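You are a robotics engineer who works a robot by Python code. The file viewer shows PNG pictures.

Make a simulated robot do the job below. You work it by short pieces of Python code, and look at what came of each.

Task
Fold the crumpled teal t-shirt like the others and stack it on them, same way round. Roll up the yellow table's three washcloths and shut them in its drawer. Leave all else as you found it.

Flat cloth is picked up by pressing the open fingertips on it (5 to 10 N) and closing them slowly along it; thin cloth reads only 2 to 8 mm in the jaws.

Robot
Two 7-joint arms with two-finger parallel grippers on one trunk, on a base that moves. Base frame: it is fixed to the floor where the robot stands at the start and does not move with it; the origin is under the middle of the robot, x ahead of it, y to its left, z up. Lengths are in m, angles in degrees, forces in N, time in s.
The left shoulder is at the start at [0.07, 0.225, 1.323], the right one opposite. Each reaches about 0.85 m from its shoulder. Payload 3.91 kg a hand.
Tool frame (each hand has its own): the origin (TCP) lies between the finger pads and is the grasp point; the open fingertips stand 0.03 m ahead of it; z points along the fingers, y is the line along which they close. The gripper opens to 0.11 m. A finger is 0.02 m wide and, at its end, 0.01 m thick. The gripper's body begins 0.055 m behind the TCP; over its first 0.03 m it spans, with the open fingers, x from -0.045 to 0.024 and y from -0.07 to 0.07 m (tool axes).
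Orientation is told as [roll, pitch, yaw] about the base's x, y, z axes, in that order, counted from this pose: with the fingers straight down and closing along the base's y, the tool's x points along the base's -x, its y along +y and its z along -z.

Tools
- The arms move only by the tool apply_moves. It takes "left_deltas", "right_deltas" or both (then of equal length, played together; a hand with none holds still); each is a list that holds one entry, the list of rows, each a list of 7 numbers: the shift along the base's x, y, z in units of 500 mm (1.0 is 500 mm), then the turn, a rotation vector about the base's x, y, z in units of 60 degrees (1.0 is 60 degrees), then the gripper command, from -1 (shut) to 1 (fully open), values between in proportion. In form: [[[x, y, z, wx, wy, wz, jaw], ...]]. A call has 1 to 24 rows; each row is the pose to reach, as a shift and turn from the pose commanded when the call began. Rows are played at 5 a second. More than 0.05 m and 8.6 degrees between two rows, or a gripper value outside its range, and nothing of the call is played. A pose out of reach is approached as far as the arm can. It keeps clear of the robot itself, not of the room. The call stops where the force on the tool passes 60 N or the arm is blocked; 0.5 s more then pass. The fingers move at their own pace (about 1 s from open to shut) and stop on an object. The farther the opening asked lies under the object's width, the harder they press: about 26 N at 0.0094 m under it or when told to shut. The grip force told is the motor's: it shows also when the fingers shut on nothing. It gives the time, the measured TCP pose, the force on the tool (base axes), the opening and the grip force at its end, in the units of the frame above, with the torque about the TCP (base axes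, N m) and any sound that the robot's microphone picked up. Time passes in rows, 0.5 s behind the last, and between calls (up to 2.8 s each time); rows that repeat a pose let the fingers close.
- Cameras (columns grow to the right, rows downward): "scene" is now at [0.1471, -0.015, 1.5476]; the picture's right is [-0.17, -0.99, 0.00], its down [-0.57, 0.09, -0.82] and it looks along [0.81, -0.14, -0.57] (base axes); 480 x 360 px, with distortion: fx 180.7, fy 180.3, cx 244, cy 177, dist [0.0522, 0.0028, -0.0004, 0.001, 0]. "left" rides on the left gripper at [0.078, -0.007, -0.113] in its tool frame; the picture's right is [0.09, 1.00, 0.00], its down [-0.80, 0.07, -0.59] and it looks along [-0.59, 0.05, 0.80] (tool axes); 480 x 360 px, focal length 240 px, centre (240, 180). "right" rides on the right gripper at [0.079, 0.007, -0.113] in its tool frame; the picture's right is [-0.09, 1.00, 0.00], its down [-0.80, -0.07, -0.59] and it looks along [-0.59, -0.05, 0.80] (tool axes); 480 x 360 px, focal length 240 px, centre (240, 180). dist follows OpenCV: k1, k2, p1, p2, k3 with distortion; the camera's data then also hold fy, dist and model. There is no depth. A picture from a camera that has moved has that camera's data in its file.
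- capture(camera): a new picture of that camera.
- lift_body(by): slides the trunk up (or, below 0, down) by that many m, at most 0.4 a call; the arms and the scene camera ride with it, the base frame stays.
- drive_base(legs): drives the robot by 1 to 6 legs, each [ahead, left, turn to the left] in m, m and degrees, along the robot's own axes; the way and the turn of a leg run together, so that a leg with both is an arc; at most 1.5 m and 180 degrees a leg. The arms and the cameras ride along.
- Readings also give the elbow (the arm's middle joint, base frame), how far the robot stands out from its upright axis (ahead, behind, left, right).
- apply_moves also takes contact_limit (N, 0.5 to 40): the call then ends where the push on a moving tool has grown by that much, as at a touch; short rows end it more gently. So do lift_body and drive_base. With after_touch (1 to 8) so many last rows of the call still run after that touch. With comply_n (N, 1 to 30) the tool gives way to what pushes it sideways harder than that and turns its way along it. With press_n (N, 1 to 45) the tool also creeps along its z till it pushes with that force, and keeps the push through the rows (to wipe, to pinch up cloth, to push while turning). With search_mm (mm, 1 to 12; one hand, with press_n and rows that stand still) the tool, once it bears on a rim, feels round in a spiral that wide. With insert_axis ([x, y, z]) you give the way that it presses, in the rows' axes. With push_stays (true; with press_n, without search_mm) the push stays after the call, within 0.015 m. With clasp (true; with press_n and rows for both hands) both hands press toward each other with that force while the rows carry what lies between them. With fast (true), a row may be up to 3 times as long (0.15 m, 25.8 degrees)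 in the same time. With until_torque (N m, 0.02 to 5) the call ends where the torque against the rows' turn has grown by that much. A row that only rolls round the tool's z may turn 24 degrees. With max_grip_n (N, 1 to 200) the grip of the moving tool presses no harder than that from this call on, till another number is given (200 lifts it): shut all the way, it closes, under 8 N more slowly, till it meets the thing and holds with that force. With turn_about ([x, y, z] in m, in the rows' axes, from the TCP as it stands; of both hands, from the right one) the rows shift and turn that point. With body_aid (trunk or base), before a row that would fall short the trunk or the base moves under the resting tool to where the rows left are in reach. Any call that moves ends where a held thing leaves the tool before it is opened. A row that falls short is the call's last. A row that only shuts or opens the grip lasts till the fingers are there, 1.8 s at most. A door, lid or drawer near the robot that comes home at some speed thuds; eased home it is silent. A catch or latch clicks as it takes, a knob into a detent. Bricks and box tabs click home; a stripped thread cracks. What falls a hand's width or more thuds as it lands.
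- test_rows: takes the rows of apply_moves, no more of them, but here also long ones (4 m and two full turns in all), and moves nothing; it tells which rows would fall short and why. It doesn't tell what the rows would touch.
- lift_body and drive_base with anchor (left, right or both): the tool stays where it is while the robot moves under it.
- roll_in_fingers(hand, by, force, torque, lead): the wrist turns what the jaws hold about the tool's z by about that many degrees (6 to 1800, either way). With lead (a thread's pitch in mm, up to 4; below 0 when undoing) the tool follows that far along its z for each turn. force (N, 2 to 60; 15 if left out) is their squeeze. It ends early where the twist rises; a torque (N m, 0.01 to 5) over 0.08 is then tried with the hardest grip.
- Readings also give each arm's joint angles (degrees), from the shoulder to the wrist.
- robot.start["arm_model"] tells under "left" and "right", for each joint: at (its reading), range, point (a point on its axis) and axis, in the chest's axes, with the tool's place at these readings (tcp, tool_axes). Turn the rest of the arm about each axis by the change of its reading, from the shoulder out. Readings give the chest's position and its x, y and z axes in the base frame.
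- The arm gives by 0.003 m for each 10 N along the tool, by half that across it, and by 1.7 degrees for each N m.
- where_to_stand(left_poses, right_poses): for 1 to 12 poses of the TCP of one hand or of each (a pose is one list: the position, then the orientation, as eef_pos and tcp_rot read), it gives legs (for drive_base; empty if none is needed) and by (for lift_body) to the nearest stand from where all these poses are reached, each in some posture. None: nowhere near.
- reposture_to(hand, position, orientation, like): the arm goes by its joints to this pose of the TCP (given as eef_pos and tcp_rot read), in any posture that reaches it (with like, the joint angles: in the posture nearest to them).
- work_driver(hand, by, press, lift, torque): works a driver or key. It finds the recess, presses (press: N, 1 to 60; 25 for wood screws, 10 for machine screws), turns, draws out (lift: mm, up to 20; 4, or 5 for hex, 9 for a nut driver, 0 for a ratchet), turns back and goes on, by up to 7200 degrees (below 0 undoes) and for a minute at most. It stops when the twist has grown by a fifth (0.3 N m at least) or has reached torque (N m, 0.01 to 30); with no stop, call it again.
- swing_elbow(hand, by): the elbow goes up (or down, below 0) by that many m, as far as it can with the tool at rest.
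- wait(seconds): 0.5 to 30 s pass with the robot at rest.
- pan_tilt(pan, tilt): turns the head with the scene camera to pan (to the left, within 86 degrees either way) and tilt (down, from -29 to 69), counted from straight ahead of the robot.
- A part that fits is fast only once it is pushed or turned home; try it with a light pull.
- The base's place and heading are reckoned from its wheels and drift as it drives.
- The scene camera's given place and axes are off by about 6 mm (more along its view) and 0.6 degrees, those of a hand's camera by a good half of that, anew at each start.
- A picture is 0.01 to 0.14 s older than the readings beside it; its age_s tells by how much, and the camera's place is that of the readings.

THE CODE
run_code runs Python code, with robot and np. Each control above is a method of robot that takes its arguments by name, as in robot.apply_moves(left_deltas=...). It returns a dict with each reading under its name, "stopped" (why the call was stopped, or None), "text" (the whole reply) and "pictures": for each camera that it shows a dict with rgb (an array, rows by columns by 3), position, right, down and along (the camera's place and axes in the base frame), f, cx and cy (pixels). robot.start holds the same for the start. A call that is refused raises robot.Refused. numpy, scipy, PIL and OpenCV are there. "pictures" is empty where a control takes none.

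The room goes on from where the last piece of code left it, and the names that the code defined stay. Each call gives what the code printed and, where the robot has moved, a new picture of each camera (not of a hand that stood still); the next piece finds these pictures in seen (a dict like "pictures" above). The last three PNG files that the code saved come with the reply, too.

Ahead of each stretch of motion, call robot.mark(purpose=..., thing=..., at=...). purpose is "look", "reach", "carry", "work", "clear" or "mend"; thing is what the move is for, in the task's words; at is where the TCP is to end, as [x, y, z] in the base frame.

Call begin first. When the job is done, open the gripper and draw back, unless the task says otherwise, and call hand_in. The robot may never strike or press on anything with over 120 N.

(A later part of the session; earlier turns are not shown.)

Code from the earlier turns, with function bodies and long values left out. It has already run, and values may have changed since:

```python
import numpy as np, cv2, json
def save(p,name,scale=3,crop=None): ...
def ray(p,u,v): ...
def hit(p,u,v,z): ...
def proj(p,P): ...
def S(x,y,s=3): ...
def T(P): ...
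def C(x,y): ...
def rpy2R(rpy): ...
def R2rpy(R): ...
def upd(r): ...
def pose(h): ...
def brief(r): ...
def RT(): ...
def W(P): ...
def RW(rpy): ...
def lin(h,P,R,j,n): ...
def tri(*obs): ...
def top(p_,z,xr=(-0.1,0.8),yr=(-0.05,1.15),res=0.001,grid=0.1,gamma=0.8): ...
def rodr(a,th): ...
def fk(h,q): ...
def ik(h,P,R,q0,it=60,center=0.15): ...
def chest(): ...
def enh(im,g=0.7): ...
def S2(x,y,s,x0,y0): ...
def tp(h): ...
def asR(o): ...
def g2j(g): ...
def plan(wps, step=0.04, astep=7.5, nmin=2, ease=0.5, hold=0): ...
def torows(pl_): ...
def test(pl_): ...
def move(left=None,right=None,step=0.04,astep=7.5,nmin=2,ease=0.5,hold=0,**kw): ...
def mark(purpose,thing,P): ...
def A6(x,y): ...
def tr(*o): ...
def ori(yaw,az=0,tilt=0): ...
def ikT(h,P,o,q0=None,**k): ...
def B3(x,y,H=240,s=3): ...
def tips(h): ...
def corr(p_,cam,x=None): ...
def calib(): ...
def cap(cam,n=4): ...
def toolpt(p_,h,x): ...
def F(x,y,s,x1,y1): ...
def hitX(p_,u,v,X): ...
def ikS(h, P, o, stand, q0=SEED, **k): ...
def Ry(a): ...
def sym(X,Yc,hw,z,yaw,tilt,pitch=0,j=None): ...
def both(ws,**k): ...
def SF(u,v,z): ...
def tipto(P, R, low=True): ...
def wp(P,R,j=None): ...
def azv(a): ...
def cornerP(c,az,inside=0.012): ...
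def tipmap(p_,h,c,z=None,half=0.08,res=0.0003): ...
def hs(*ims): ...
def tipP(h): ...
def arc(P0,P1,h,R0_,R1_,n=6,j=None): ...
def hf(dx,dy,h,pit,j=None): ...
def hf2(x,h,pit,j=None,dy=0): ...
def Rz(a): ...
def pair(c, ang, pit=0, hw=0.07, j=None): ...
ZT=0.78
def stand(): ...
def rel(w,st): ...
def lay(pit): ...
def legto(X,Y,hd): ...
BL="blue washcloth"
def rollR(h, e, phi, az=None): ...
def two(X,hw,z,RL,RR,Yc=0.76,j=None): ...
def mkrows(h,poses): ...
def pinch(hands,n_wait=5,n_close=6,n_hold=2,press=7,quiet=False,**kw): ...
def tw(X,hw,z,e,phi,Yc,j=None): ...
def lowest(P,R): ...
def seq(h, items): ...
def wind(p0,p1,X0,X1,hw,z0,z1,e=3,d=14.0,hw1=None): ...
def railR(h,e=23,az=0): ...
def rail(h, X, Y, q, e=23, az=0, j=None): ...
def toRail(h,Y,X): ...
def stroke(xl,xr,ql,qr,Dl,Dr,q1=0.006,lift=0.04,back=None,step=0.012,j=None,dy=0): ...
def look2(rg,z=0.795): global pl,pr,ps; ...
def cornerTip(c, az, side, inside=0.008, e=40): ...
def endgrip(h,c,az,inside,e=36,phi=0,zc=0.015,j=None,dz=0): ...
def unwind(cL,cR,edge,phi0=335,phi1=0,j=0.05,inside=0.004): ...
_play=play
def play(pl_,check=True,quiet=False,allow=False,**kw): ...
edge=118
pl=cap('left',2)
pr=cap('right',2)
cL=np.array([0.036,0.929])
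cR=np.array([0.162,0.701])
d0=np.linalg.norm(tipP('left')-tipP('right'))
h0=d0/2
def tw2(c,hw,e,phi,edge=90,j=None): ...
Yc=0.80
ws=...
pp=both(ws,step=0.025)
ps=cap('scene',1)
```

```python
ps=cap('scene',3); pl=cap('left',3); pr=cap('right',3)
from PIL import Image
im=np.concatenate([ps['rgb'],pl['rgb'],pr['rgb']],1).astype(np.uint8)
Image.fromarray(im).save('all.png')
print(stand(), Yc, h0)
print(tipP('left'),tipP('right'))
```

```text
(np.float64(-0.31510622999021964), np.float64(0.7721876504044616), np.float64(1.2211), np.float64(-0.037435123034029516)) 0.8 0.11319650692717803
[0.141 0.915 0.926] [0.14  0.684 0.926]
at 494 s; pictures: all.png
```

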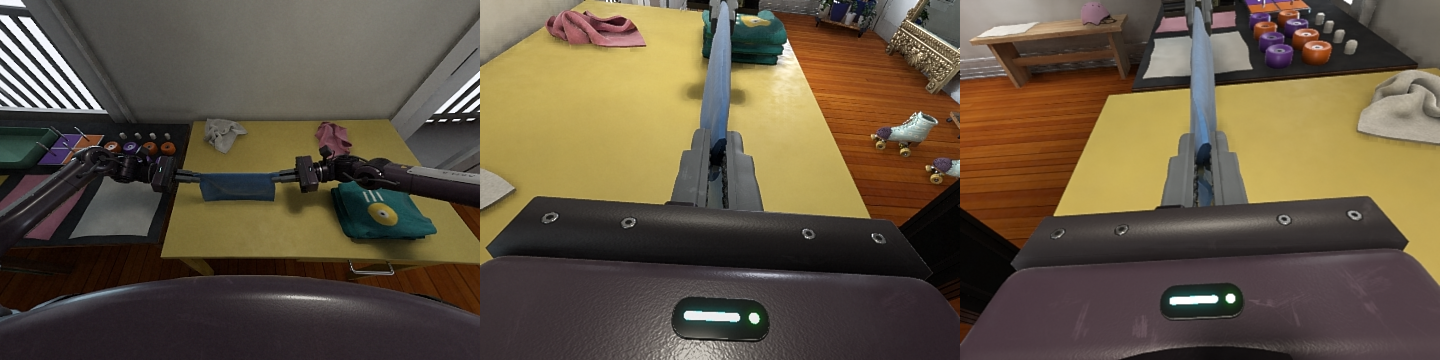

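```python
save(ps,'s.png',5,crop=(140,130,350,240))
```

```text
at 494 s; pictures: s.png
```

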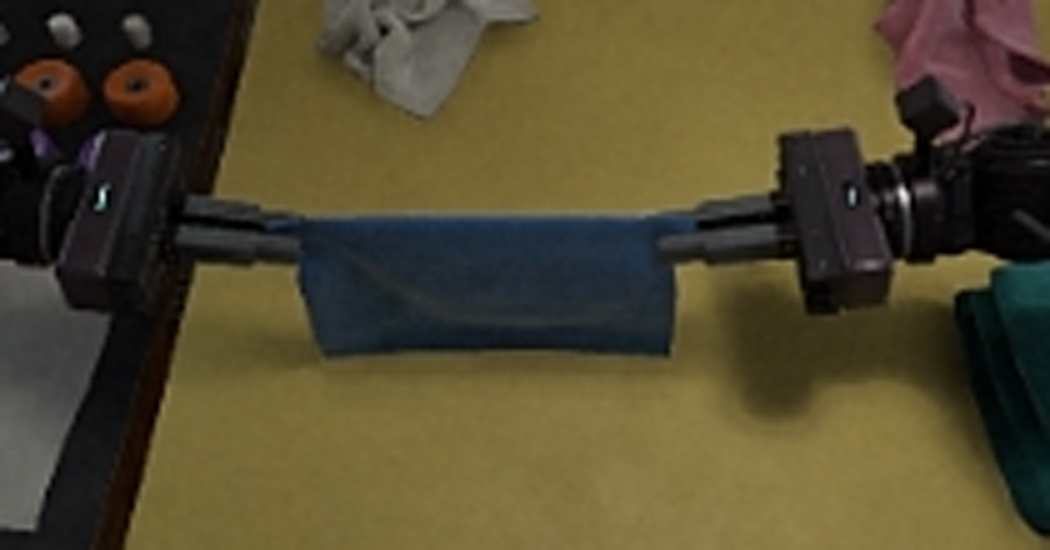

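```python
pp=wind(0,325,0.14,0.11,h0+0.005,0.925,0.895,e=12,d=15)
print(test(pp))
mark('work','roll up the blue washcloth',[0.11,0.8+h0+0.035,0.90])
r=play(pp,fast=True)
ps=cap('scene',3); pl=cap('left',3); pr=cap('right',3)
save(ps,'s.png',5,crop=(140,130,350,260))
Image.fromarray(np.concatenate([pl['rgb'],pr['rgb']],1)).resize((1440,540)).save('h.png')
```

```text
every row is in reach
t=498.8 stop=None
 l pos=[0.11  0.949 0.902] rot=[-70.2  53.2  16.2] F=[ 0.9 -5.2 -1.9] gap=0.0071 gf=20.6 q=[ 15  51 -22  87 -73  40 153] elb=[-0.18  1.22  1.03]
 r pos=[0.11  0.651 0.901] rot=[ 70.4  53.  -15.9] F=[0.4 7.2 2.7] gap=0.0075 gf=18.6 q=[ 29  60 -53  97 -41  44 173] elb=[-0.16  0.3   1.08]
  | left joints allow a turn about the tool's z of: [360.0, -20.0]
  | right joints allow a turn about the tool's z of: [20.0, -360.0]
at 499 s; pictures: scene, right, left, s.png, h.png
```

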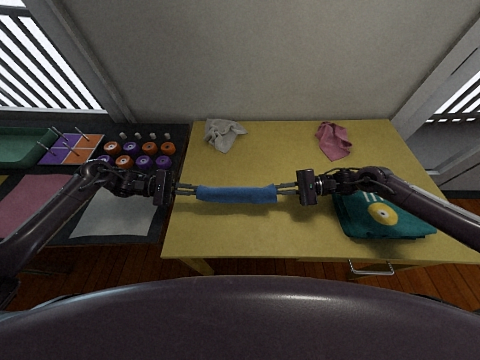

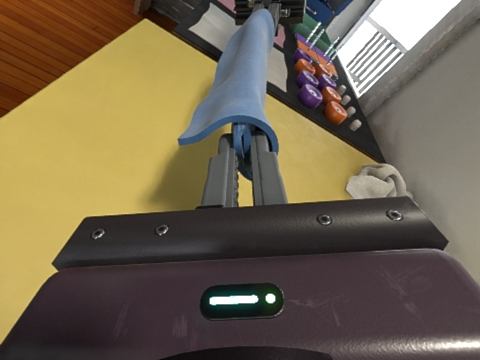

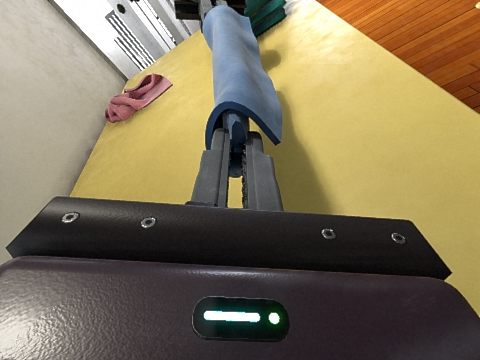

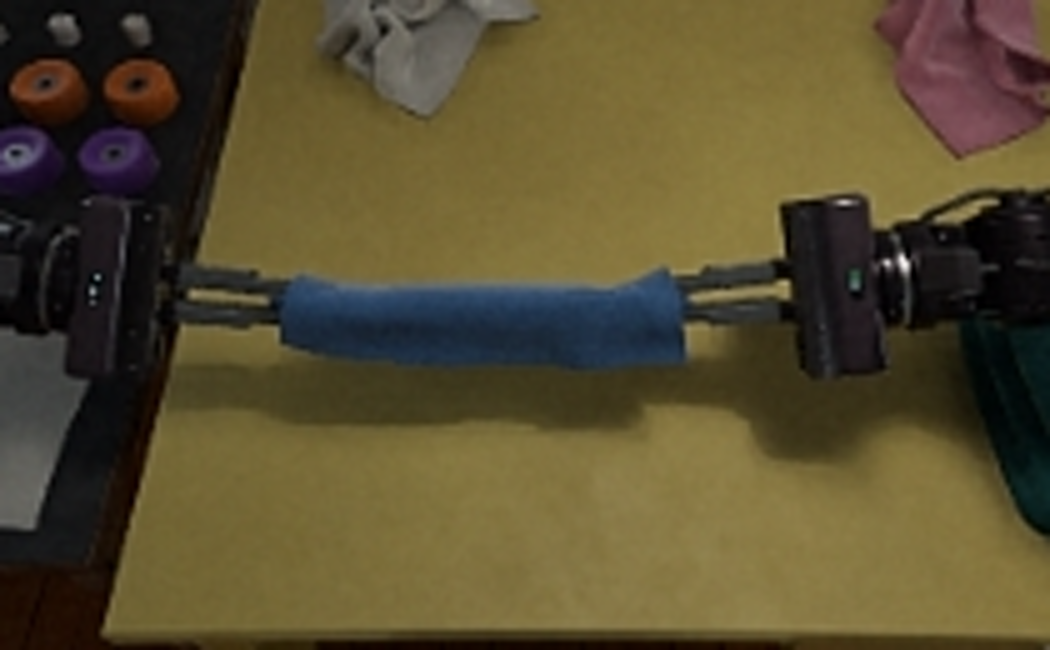

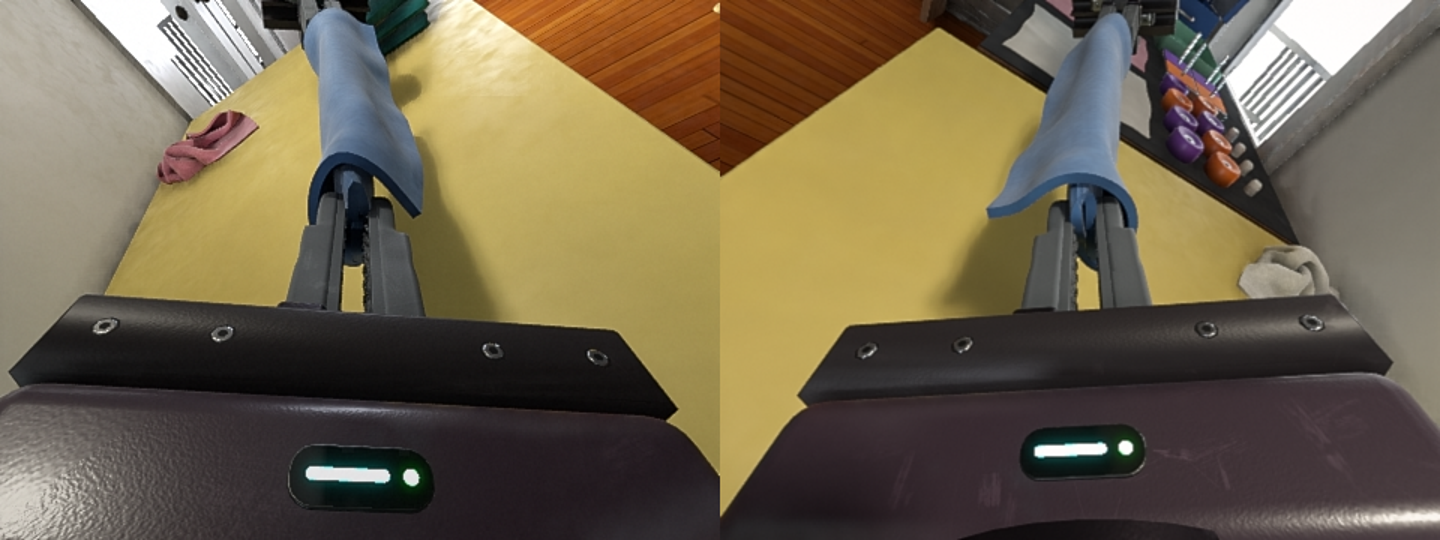

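```python
ws=[tw(0.085,h0+0.005,0.865,20,295,0.8),tw(0.055,h0+0.004,0.835,30,265,0.8),tw(0.03,h0+0.003,0.815,36,252,0.8),tw(0.005,h0+0.002,0.804,38,252,0.8)]
for w in ws: print([round(lowest(x[0],x[1]),3) for x in w], [np.round(x[0]+x[1]@np.array([0.1,0,-0.113]),3) for x in w])
pp=both(ws,step=0.02)
print(len(pp['left']),test(pp))
print(min(lowest(x[0],x[1]) for h in pp for x in pp[h]))
```

```text
[np.float64(0.037), np.float64(0.037)] [array([-0.006,  1.038,  0.954]), array([-0.006,  0.562,  0.954])]
[np.float64(0.035), np.float64(0.035)] [array([-0.045,  1.045,  0.899]), array([-0.045,  0.555,  0.899])]
[np.float64(0.025), np.float64(0.025)] [array([-0.065,  1.05 ,  0.874]), array([-0.065,  0.55 ,  0.874])]
[np.float64(0.018), np.float64(0.018)] [array([-0.09 ,  1.047,  0.868]), array([-0.09 ,  0.553,  0.868])]
13 every row is in reach
0.018026022902945527
at 499 s; pictures: scene
```

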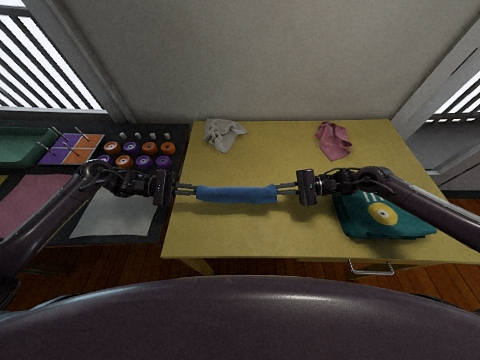

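```python
mark('carry','blue washcloth roll',ws[-1][0][0])
r=play(pp)
ps=cap('scene',3); pl=cap('left',3); pr=cap('right',3)
save(ps,'s.png',5,crop=(140,170,350,290))
Image.fromarray(np.concatenate([pl['rgb'],pr['rgb']],1)).resize((1440,540)).save('h.png')
```

```text
t=501.8 stop=None
 l pos=[0.004 0.939 0.822] rot=[-51.5 -14.3 -10.5] F=[ 0.6 -4.3 -1.2] gap=0.0071 gf=20.2 q=[ -1  69 -32 113 -48  17  92] elb=[-0.23  1.27  1.1 ]
 r pos=[0.004 0.661 0.823] rot=[ 50.9 -14.3  10.5] F=[-0.1  6.1  1.8] gap=0.0078 gf=18.3 q=[ 29  70 -69 117 -34  12 102] elb=[-0.19  0.27  1.12]
  | left joints allow a turn about the tool's z of: [270.0, -90.0]
  | right joints allow a turn about the tool's z of: [70.0, -280.0]
at 502 s; pictures: scene, right, left, s.png, h.png
```

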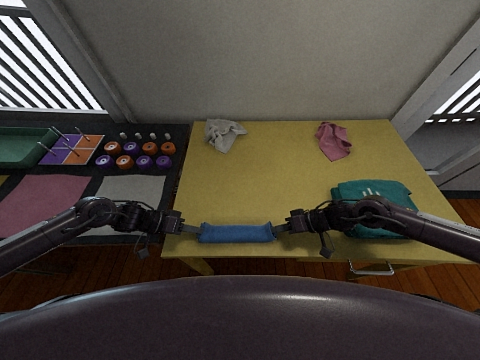

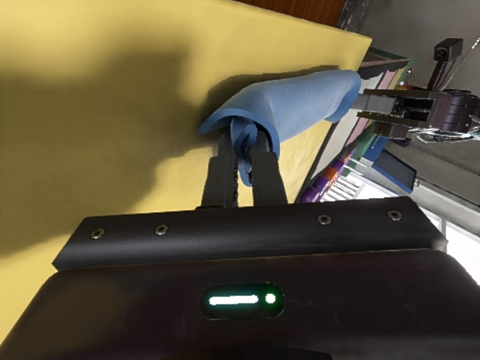

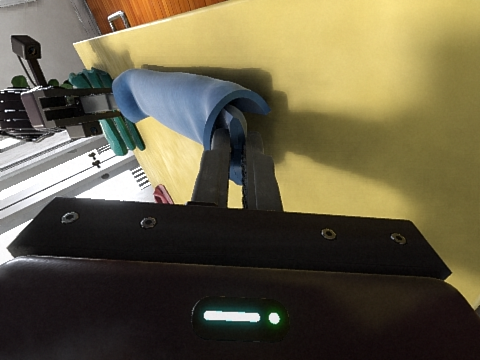

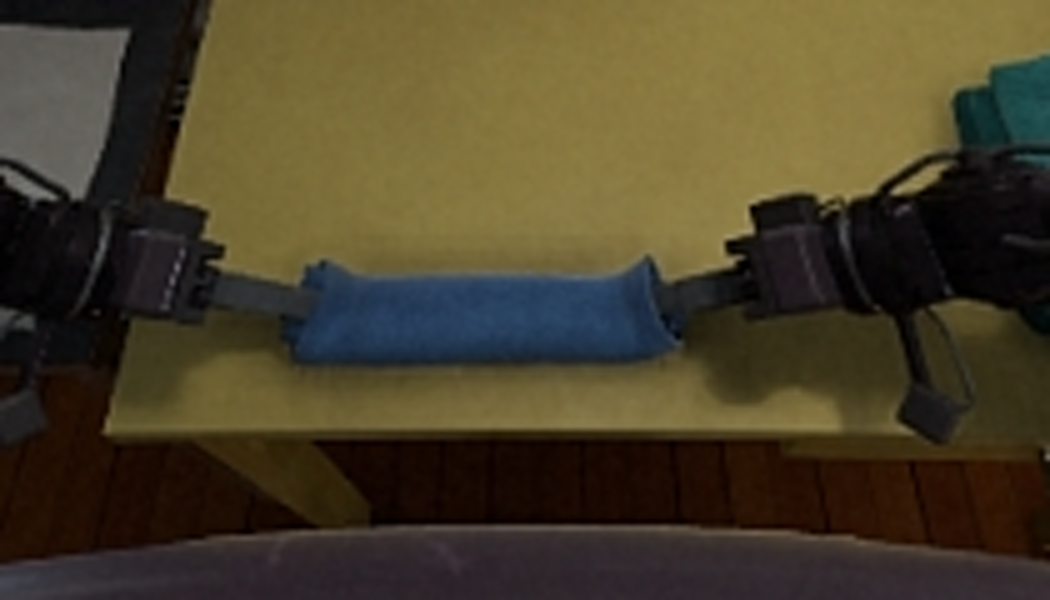

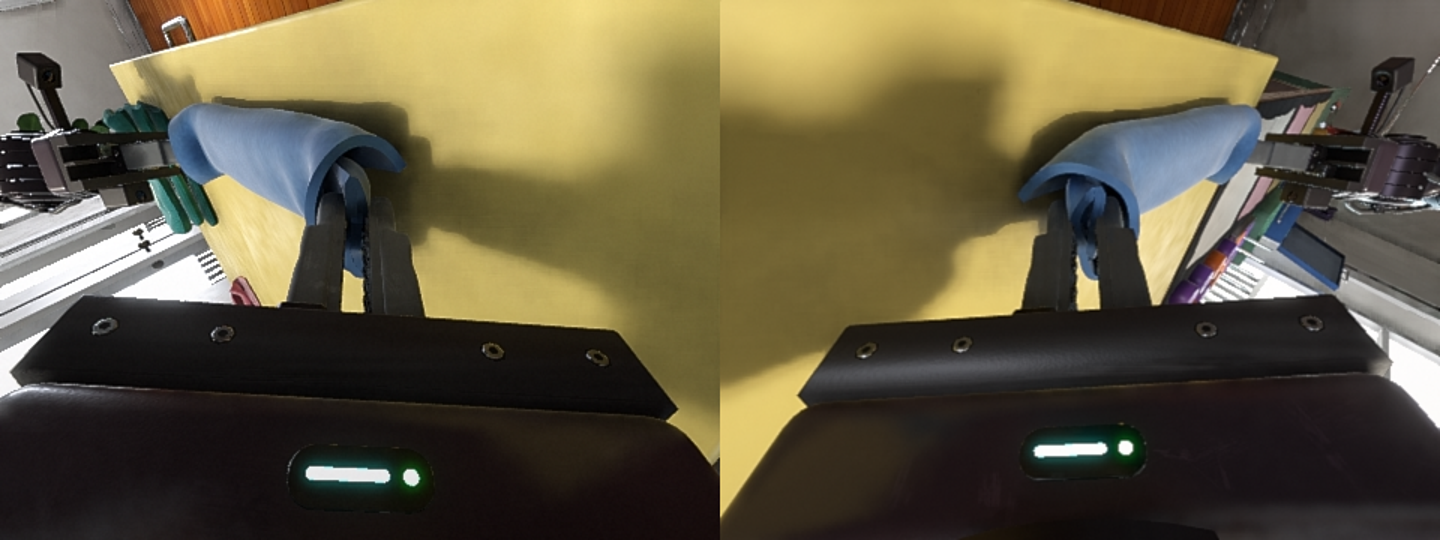

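```python
w1=tw(-0.006,h0,0.7965,40,236,0.8)
print([round(lowest(x[0],x[1]),3) for x in w1])
mark('carry','blue washcloth roll',w1[0][0])
r=play(both([w1],step=0.01,astep=5),quiet=True)
# release right first
w2=tw(-0.006,h0,0.7975,40,236,0.8,j=g2j(0.016))
w3=tw(-0.006,h0+0.04,0.81,40,236,0.8)
mark('clear','blue washcloth roll',w3[1][0])
pp=plan({'right':[w2[1]]},nmin=2,hold=2)
r=play(pp,quiet=True)
r=play(plan({'right':[w3[1]]},step=0.012))
ps=cap('scene',3); pl=cap('left',3); pr=cap('right',3)
save(ps,'s.png',5,crop=(140,170,350,290))
Image.fromarray(np.concatenate([pl['rgb'],pr['rgb']],1)).resize((1440,540)).save('h.png')
```

```text
[np.float64(0.016), np.float64(0.016)]
t=506.0 stop=None
 l pos=[-0.006  0.938  0.816] rot=[-44.1 -25.2 -23.4] F=[ 1.5 -0.2  1.8] gap=0.0071 gf=20.1 q=[ -1  70 -34 115 -47  14  77] elb=[-0.23  1.28  1.11]
 r pos=[-0.007  0.623  0.827] rot=[ 44.3 -24.8  23.7] F=[0.3 0.7 1.3] gap=0.0156 gf=0.0 q=[ 29  76 -69 119 -36  15  85] elb=[-0.2   0.26  1.14]
  | right joints allow a turn about the tool's z of: [90.0, -260.0]
at 506 s; pictures: scene, right, left, s.png, h.png
```

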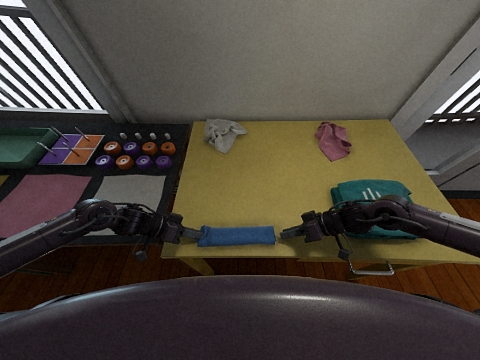

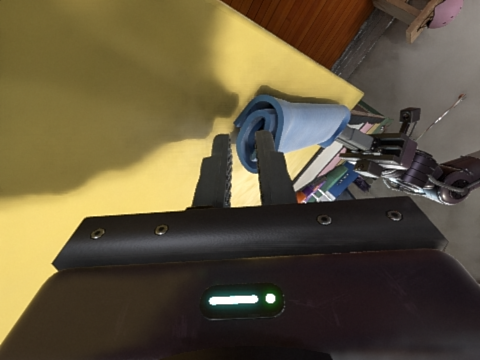

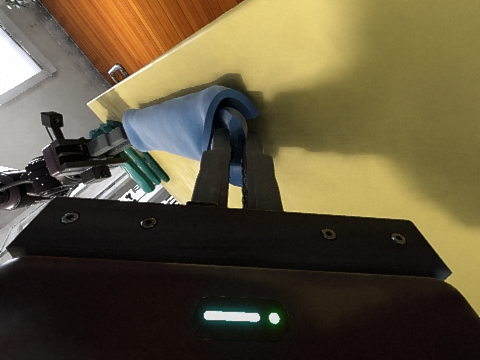

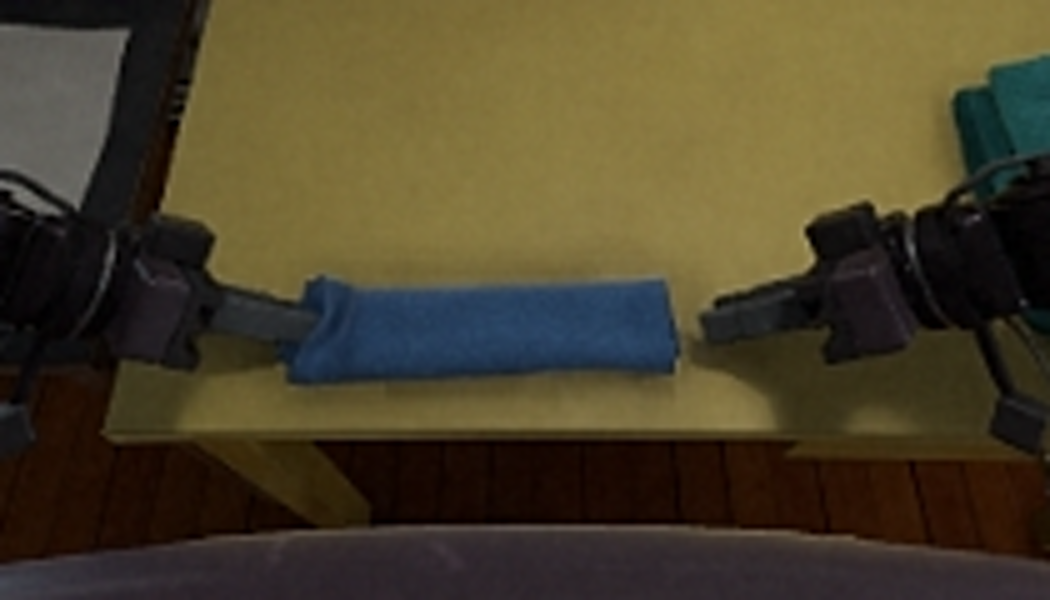

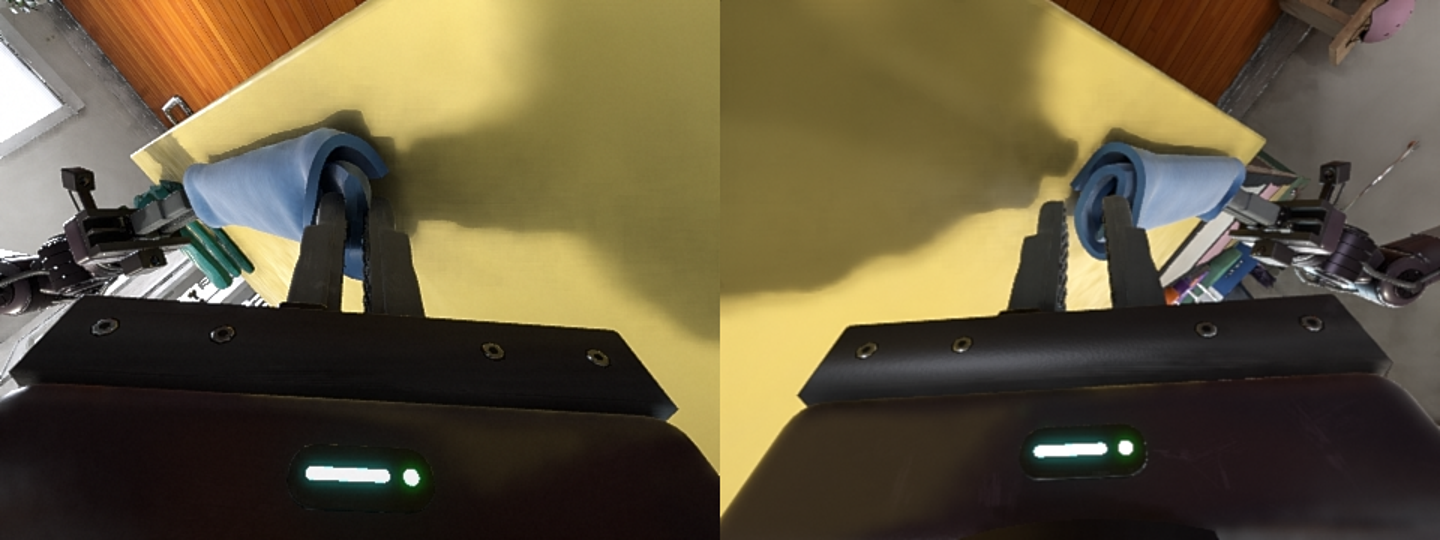

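```python
mark('clear','blue washcloth roll',w3[0][0])
r=play(plan({'left':[w2[0]]},nmin=2,hold=2),quiet=True)
w3l=tw(-0.006,h0+0.042,0.816,40,240,0.8)[0]
r=play(plan({'left':[w3l]},step=0.012))
ps=cap('scene',6); pl=cap('left',3); pr=cap('right',3)
Image.fromarray(top(ps,ZT+0.01,(-0.1,0.68),(0.0,1.1),0.001,0.1)).save('t.png')
Image.fromarray(np.concatenate([pl['rgb'][60:240,150:390],pr['rgb'][60:240,150:390]],1)).resize((1440,540),Image.BICUBIC).save('h.png')
```

```text
t=508.1 stop=None
 l pos=[-0.006  0.978  0.835] rot=[-45.5 -22.7 -20.5] F=[ 1.2  0.9 -1.1] gap=0.0163 gf=0.7 q=[ -5  79 -30 116 -43  22  82] elb=[-0.24  1.29  1.15]
 r pos=[-0.007  0.623  0.827] rot=[ 44.2 -24.8  23.7] F=[0.2 0.8 1.2] gap=0.0156 gf=0.1 q=[ 29  76 -69 119 -36  15  85] elb=[-0.2   0.26  1.14]
  | left joints allow a turn about the tool's z of: [250.0, -100.0]
at 508 s; pictures: scene, left, t.png, h.png
```

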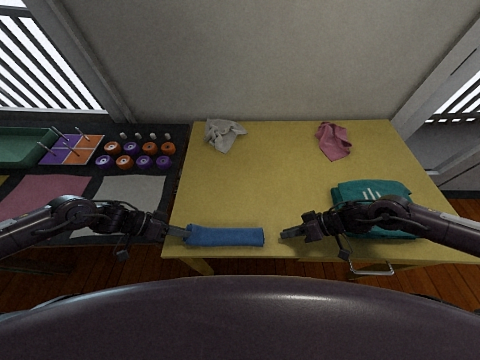

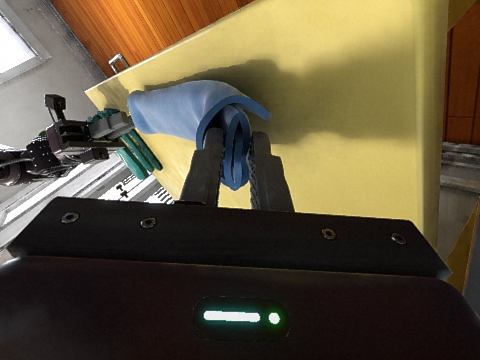

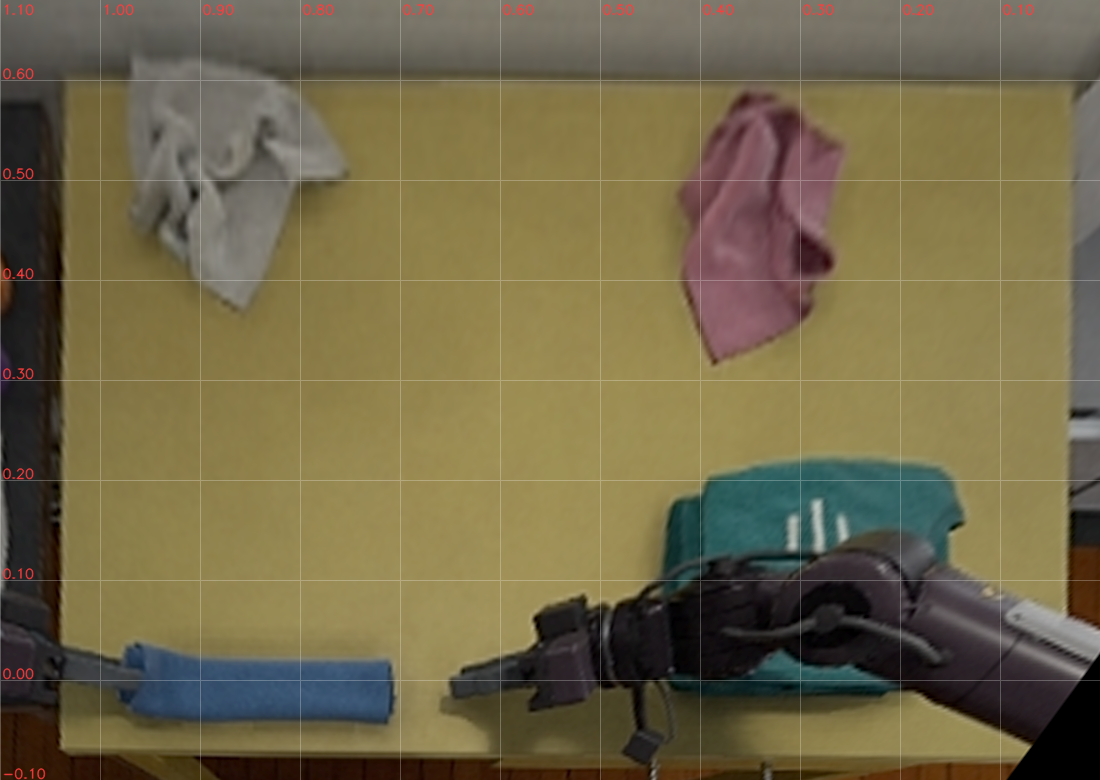

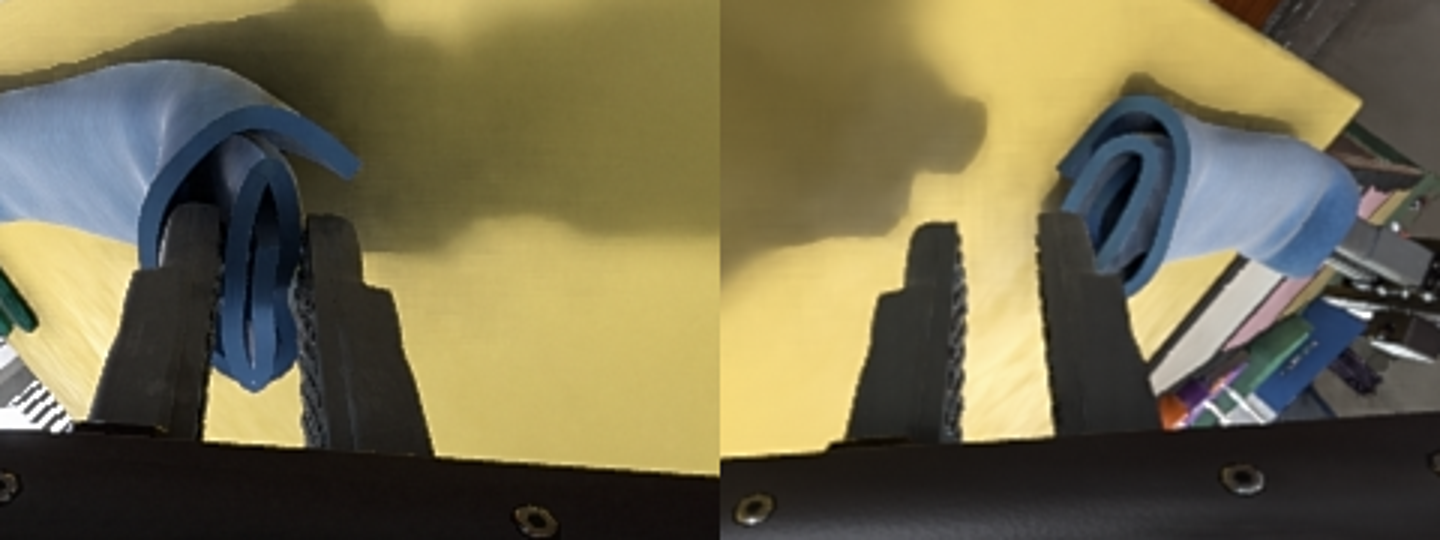

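```python
a=tw(-0.006,h0+0.042,0.808,40,240,0.8,j=g2j(0.028))[0]
b=tw(-0.006,h0+0.075,0.812,40,240,0.8)[0]
mark('clear','blue washcloth roll',b[0])
r=play(plan({'left':[a]},nmin=3,hold=2),quiet=True)
r=play(plan({'left':[b]},step=0.012))
ps=cap('scene',6); pl=cap('left',3); pr=cap('right',3)
Image.fromarray(top(ps,ZT+0.01,(-0.1,0.2),(0.55,1.1),0.0005,0.05)).save('t.png')
Image.fromarray(np.concatenate([pl['rgb'][60:240,150:390],pr['rgb'][60:240,150:390]],1)).resize((1440,540),Image.BICUBIC).save('h.png')
```

```text
t=510.4 stop=None
 l pos=[-0.006  1.011  0.832] rot=[-46.  -22.2 -20.1] F=[ 1.6 -0.2 -1.8] gap=0.0282 gf=0.0 q=[ -7  83 -30 113 -42  28  80] elb=[-0.24  1.29  1.17]
 r pos=[-0.007  0.624  0.827] rot=[ 44.2 -24.8  23.7] F=[0.2 0.8 1.2] gap=0.0156 gf=0.2 q=[ 29  76 -69 119 -36  15  85] elb=[-0.2   0.26  1.14]
  | left joints allow a turn about the tool's z of: [250.0, -100.0]
at 510 s; pictures: scene, left, t.png, h.png
```

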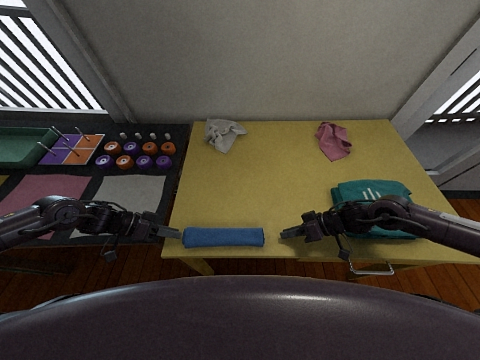

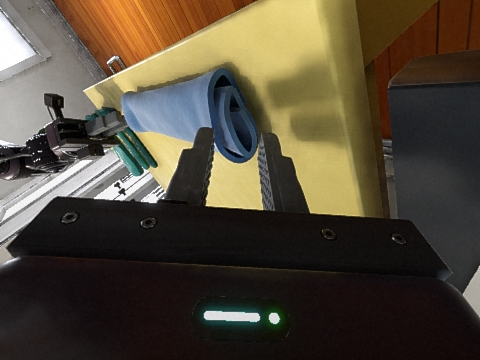

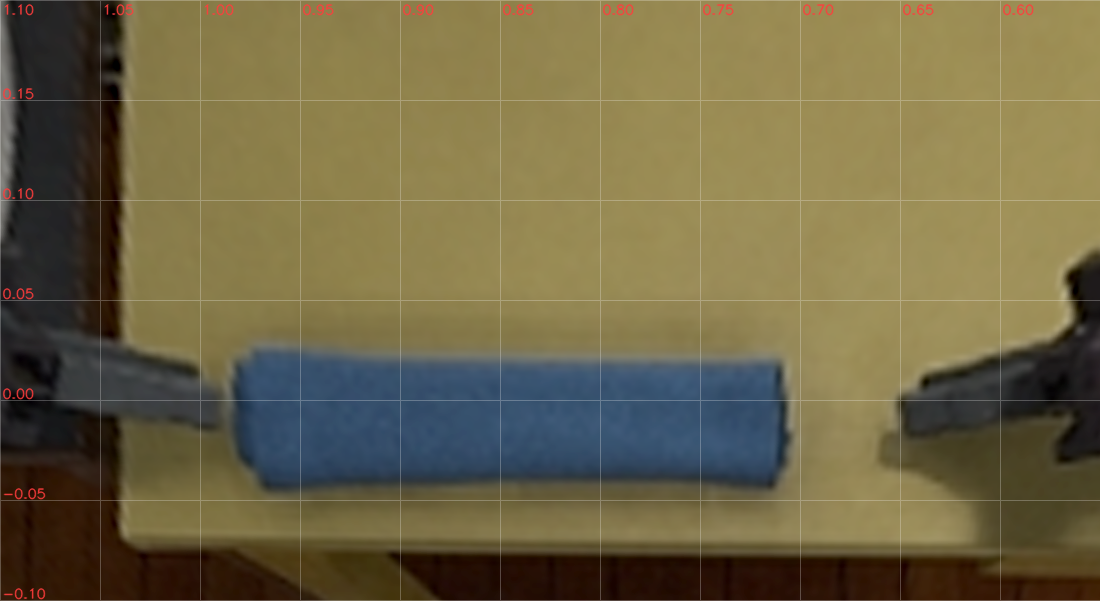

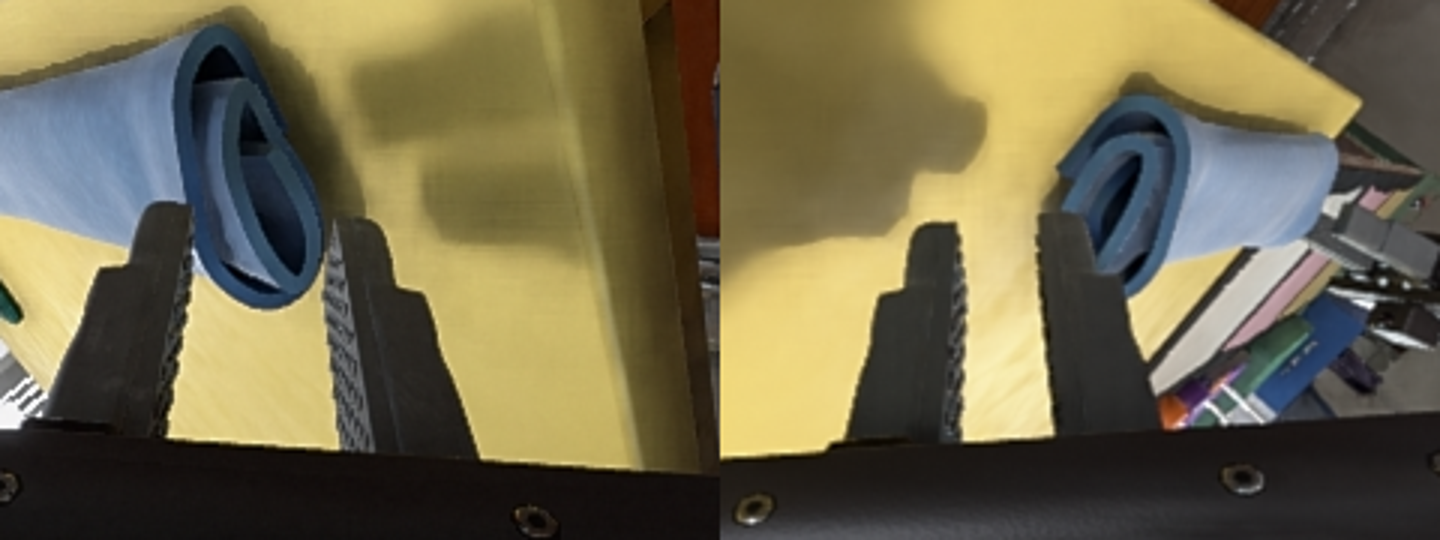

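```python
ps=cap('scene',10)
Image.fromarray(top(ps,ZT+0.004,(0.3,0.68),(0.66,1.06),0.0004,0.05,gamma=0.7)).save('t.png')
print(r['text'])
```

```text
t: 510.4
left_eef_pos: [0.762, 0.8572, 0.8319]
left_tcp_rot: [-46.0, -22.2, -6.3]
left_contact_force: [1.6, 0.2, -1.8]
left_wrist_torque: [-0.02, 0.18, -0.16]
left_finger_gap: 0.0282
left_finger_force: 0.0
left_joint angles: [-6.9, 83.2, -30.1, 112.7, -41.5, 27.6, 80.0]
left_elbow: [0.47, 1.076, 1.174]
right_eef_pos: [0.8531, 0.4805, 0.8268]
right_tcp_rot: [44.2, -24.8, 37.5]
right_contact_force: [0.0, 0.8, 1.2]
right_wrist_torque: [-0.05, -0.05, 0.14]
right_finger_gap: 0.0156
right_finger_force: 0.2
right_joint angles: [29.4, 75.9, -69.0, 118.6, -35.7, 14.7, 84.8]
right_elbow: [0.753, 0.082, 1.145]
left joints allow a turn about the tool's z of: [250.0, -100.0]
trunk travel left (down, up): [-0.716, 0.224]
robot x, y, heading: [0.5141, 0.5503, 13.8]
stands out: [0.36, 0.26, 0.59, 0.58]
chest position: [0.5167, 0.5513, 1.221]
chest axes: [[0.9715, 0.2369, -0.0024], [-0.2369, 0.9715, -0.0003], [0.0022, 0.0009, 1.0]]
head pan, tilt: [-0.1, 55.0]
at 510 s; pictures: t.png
```

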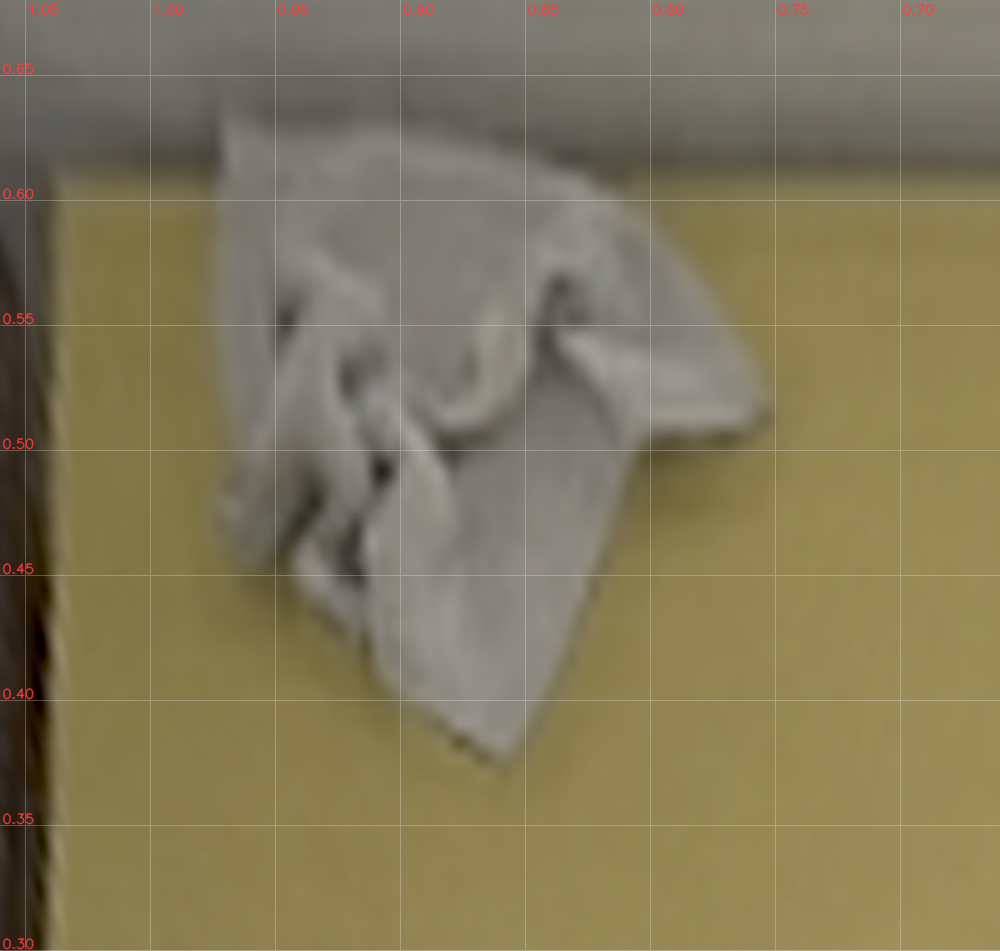

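```python
A=np.array([0.374,0.858]);azA=-23
tA=cornerTip(A,azA,azA+90,0.007,40)
items=[([0.0,1.0,0.87],44,225,-90,None),([0.05,0.99,0.93],46,170,-80,None),([0.14,0.96,0.94],46,105,-62,g2j(0.036)),([0.24,0.92,0.90],44,45,-42,None),(tA+[-0.02,0.008,0.045],40,0,azA,None)]
pp=plan({'left':seq('left',items)},astep=14,step=0.05)
print(len(pp['left']),test(pp), min(lowest(x[0],x[1]) for x in pp['left']))
mark('reach','grey washcloth',pp['left'][-1][0])
r=play(pp,fast=True)
pl=cap('left',4); save(pl,'l.png',3)
Image.fromarray(tipmap(pl,'left',A+[0.06,0],half=0.14,res=0.0003)).save('t.png')
```

```text
17 left hand would fall short: row 15, 16, 17 (row 15: joint 1, 2 at its end (1 is at the shoulder); short by 0.031 m and 7.0 degrees; another posture of the arm reaches the last pose; with body_aid the robot looks for a place from which the rows are in reach) 0.06514273249301572
NOT RUN: left hand would fall short: row 15, 16, 17 (row 15: joint 1, 2 at its end (1 is at the shoulder); short by 0.031 m and 7.0 degrees; another posture of the arm reaches the last pose; with body_aid the robot looks for a place from which the rows are in reach)
Traceback (most recent call last):
  File "code113", line 7, in <module>
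    r=play(pp,fast=True)
  File "code101", line 5, in play
    r=_play(pl_,check,quiet,**kw)
  File "code11", line 33, in play
    if 'fall short' in t and 'would fall short' in t: print('NOT RUN:',t);raise RuntimeError('short')
                                                                          ^^^^^^^^^^^^^^^^^^^^^^^^^^^
RuntimeError: short
at 510 s; pictures: scene
```

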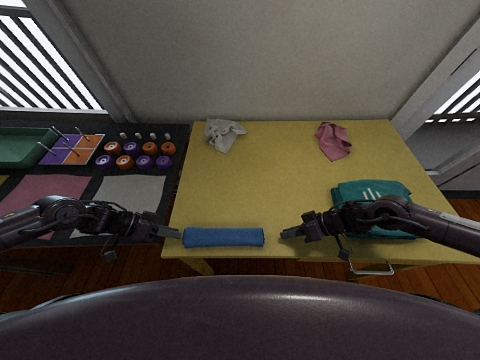

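```python
print([ (j['range']) for j in robot.start['arm_model']['left']['joints']] if 'joints' in robot.start['arm_model']['left'] else robot.start['arm_model']['left'])
q=None
for x in pp['left']:
    q,e,m=ikT('left',x[0],x[1],q); print(np.round(x[0],3),q.round().astype(int),round(e,3),m)
```

```text
{'at': [-1.08, -0.85, 17.5, 95.58, -6.28, -94.1, -11.2], 'range': [[-66.0, 170.0], [-23.0, 147.0], [-147.0, 147.0], [2.0, 144.0], [-84.0, 84.0], [-115.0, 115.0], [-172.0, 172.0]], 'point': [[0.0653, 0.1547, 0.0005], [0.0653, 0.2247, 0.0005], [0.0639, 0.2234, -0.0895], [0.0798, 0.2263, -0.2998], [0.3522, 0.3123, -0.2974], [0.4256, 0.3269, -0.2915], [0.426, 0.3269, -0.3465]], 'axis': [[0.0, -1.0, -0.0002], [0.9999, 0.0, -0.0154], [0.0154, 0.0146, 0.9998], [0.3009, -0.9536, 0.0093], [-0.0775, -0.0147, 0.9969], [0.195, -0.9808, 0.0007], [-0.0074, -0.0008, 1.0]], 'slides': [False, False, False, False, False, False, False], 'tcp': [0.427, 0.327, -0.4815], 'tool_axes': [[-1.0, -0.0007, -0.0074], [-0.0007, 1.0, 0.0008], [0.0074, 0.0008, -1.0]]}
[-0.004  1.017  0.862] [ -2  90 -34 117 -39  29  79] 0.0 27.39481493873548
[-0.001  1.021  0.892] [  3  96 -36 121 -37  31  76] 0.0 23.18353570301258
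[0.005 1.021 0.914] [  8  99 -37 124 -36  31  70] 0.0 20.32773889325125
[0.016 1.019 0.934] [ 12 101 -37 126 -37  30  61] 0.0 18.398752507388863
[0.03  1.015 0.951] [ 14 100 -36 126 -38  29  51] 0.0 17.68906999655161
[0.047 1.01  0.959] [ 15  98 -33 126 -39  27  38] 0.0 18.25760400831072
[0.068 1.004 0.961] [ 14  93 -29 125 -44  22  24] 0.0 18.879543342499076
[0.092 0.994 0.962] [ 18  86 -28 124 -49  15   9] 0.0 20.44391336042996
[0.119 0.983 0.963] [ 25  80 -33 121 -50  10  -6] 0.0 22.569974515158492
[0.146 0.972 0.961] [ 34  75 -41 119 -51   3 -20] 0.0 24.78670502692937
[0.173 0.958 0.951] [ 41  70 -49 116 -49  -4 -34] 0.0 27.545593666968884
[0.202 0.944 0.936] [ 44  65 -54 113 -45 -11 -50] 0.0 31.414344948533383
[0.233 0.93  0.921] [ 45  60 -58 108 -41 -16 -64] 0.0 36.48539375949758
[0.266 0.916 0.904] [ 48  53 -61 101 -37 -22 -76] 0.0 42.93772691955738
[0.297 0.903 0.885] [ 50  47 -65  94 -32 -25 -87] 0.0 50.20371784493527
[0.326 0.891 0.867] [ 53  41 -71  86 -26 -26 -96] 0.0 57.6727644607012
[0.35  0.881 0.852] [  56   37  -77   79  -20  -25 -101] 0.0 59.89263919487312
at 510 s; pictures: none, as the robot has not moved
```

```python
cands={
'a':[([0.03,0.995,0.845],42,232,-90,None),([0.10,0.97,0.87],44,190,-80,None),([0.18,0.94,0.89],46,120,-62,g2j(0.036)),([0.27,0.91,0.875],44,50,-42,None),(tA+[-0.02,0.008,0.045],40,0,azA,None)],
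'b':[([0.04,0.995,0.84],42,235,-90,None),([0.12,0.96,0.86],46,200,-85,None),([0.20,0.93,0.88],50,130,-70,g2j(0.036)),([0.28,0.90,0.87],46,55,-45,None),(tA+[-0.02,0.008,0.045],40,0,azA,None)],
'c':[([0.04,0.995,0.84],38,235,-80,None),([0.12,0.96,0.87],40,200,-60,None),([0.20,0.93,0.89],44,130,-45,g2j(0.036)),([0.28,0.90,0.87],44,55,-30,None),(tA+[-0.02,0.008,0.045],40,0,azA,None)]}
PP={}
for k,items in cands.items():
    PP[k]=pp=plan({'left':seq('left',items)},astep=14,step=0.05)
    print(k,len(pp['left']),test(pp), round(min(lowest(x[0],x[1]) for x in pp['left']),3))
```

```text
a 17 every row is in reach 0.055
b 17 every row is in reach 0.051
c 18 every row is in reach 0.047
at 510 s; pictures: scene
```

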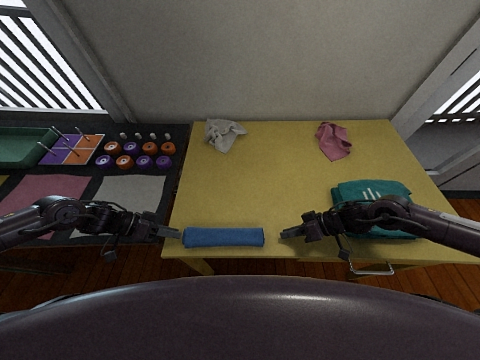

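```python
pp=PP['a']
mark('reach','grey washcloth',pp['left'][-1][0])
r=play(pp,fast=True)
pl=cap('left',4); save(pl,'l.png',3)
Image.fromarray(tipmap(pl,'left',A+[0.08,0],half=0.15,res=0.0003)).save('t.png')
```

```text
t=514.3 stop=None
 l pos=[0.35  0.88  0.851] rot=[ -0.4  49.9 156.5] F=[ 3.  -0.6 -0.4] gap=0.0360 gf=0.1 q=[  50   36  -68   81  -22  -28 -108] elb=[-0.05  1.16  1.06]
 r pos=[-0.007  0.623  0.827] rot=[ 44.3 -24.8  23.7] F=[-0.7  0.4  1.2] gap=0.0156 gf=0.1 q=[ 29  76 -69 119 -36  15  85] elb=[-0.2   0.26  1.15]
  | left joints allow a turn about the tool's z of: [120.0, -200.0]
at 514 s; pictures: scene, left, l.png, t.png
```

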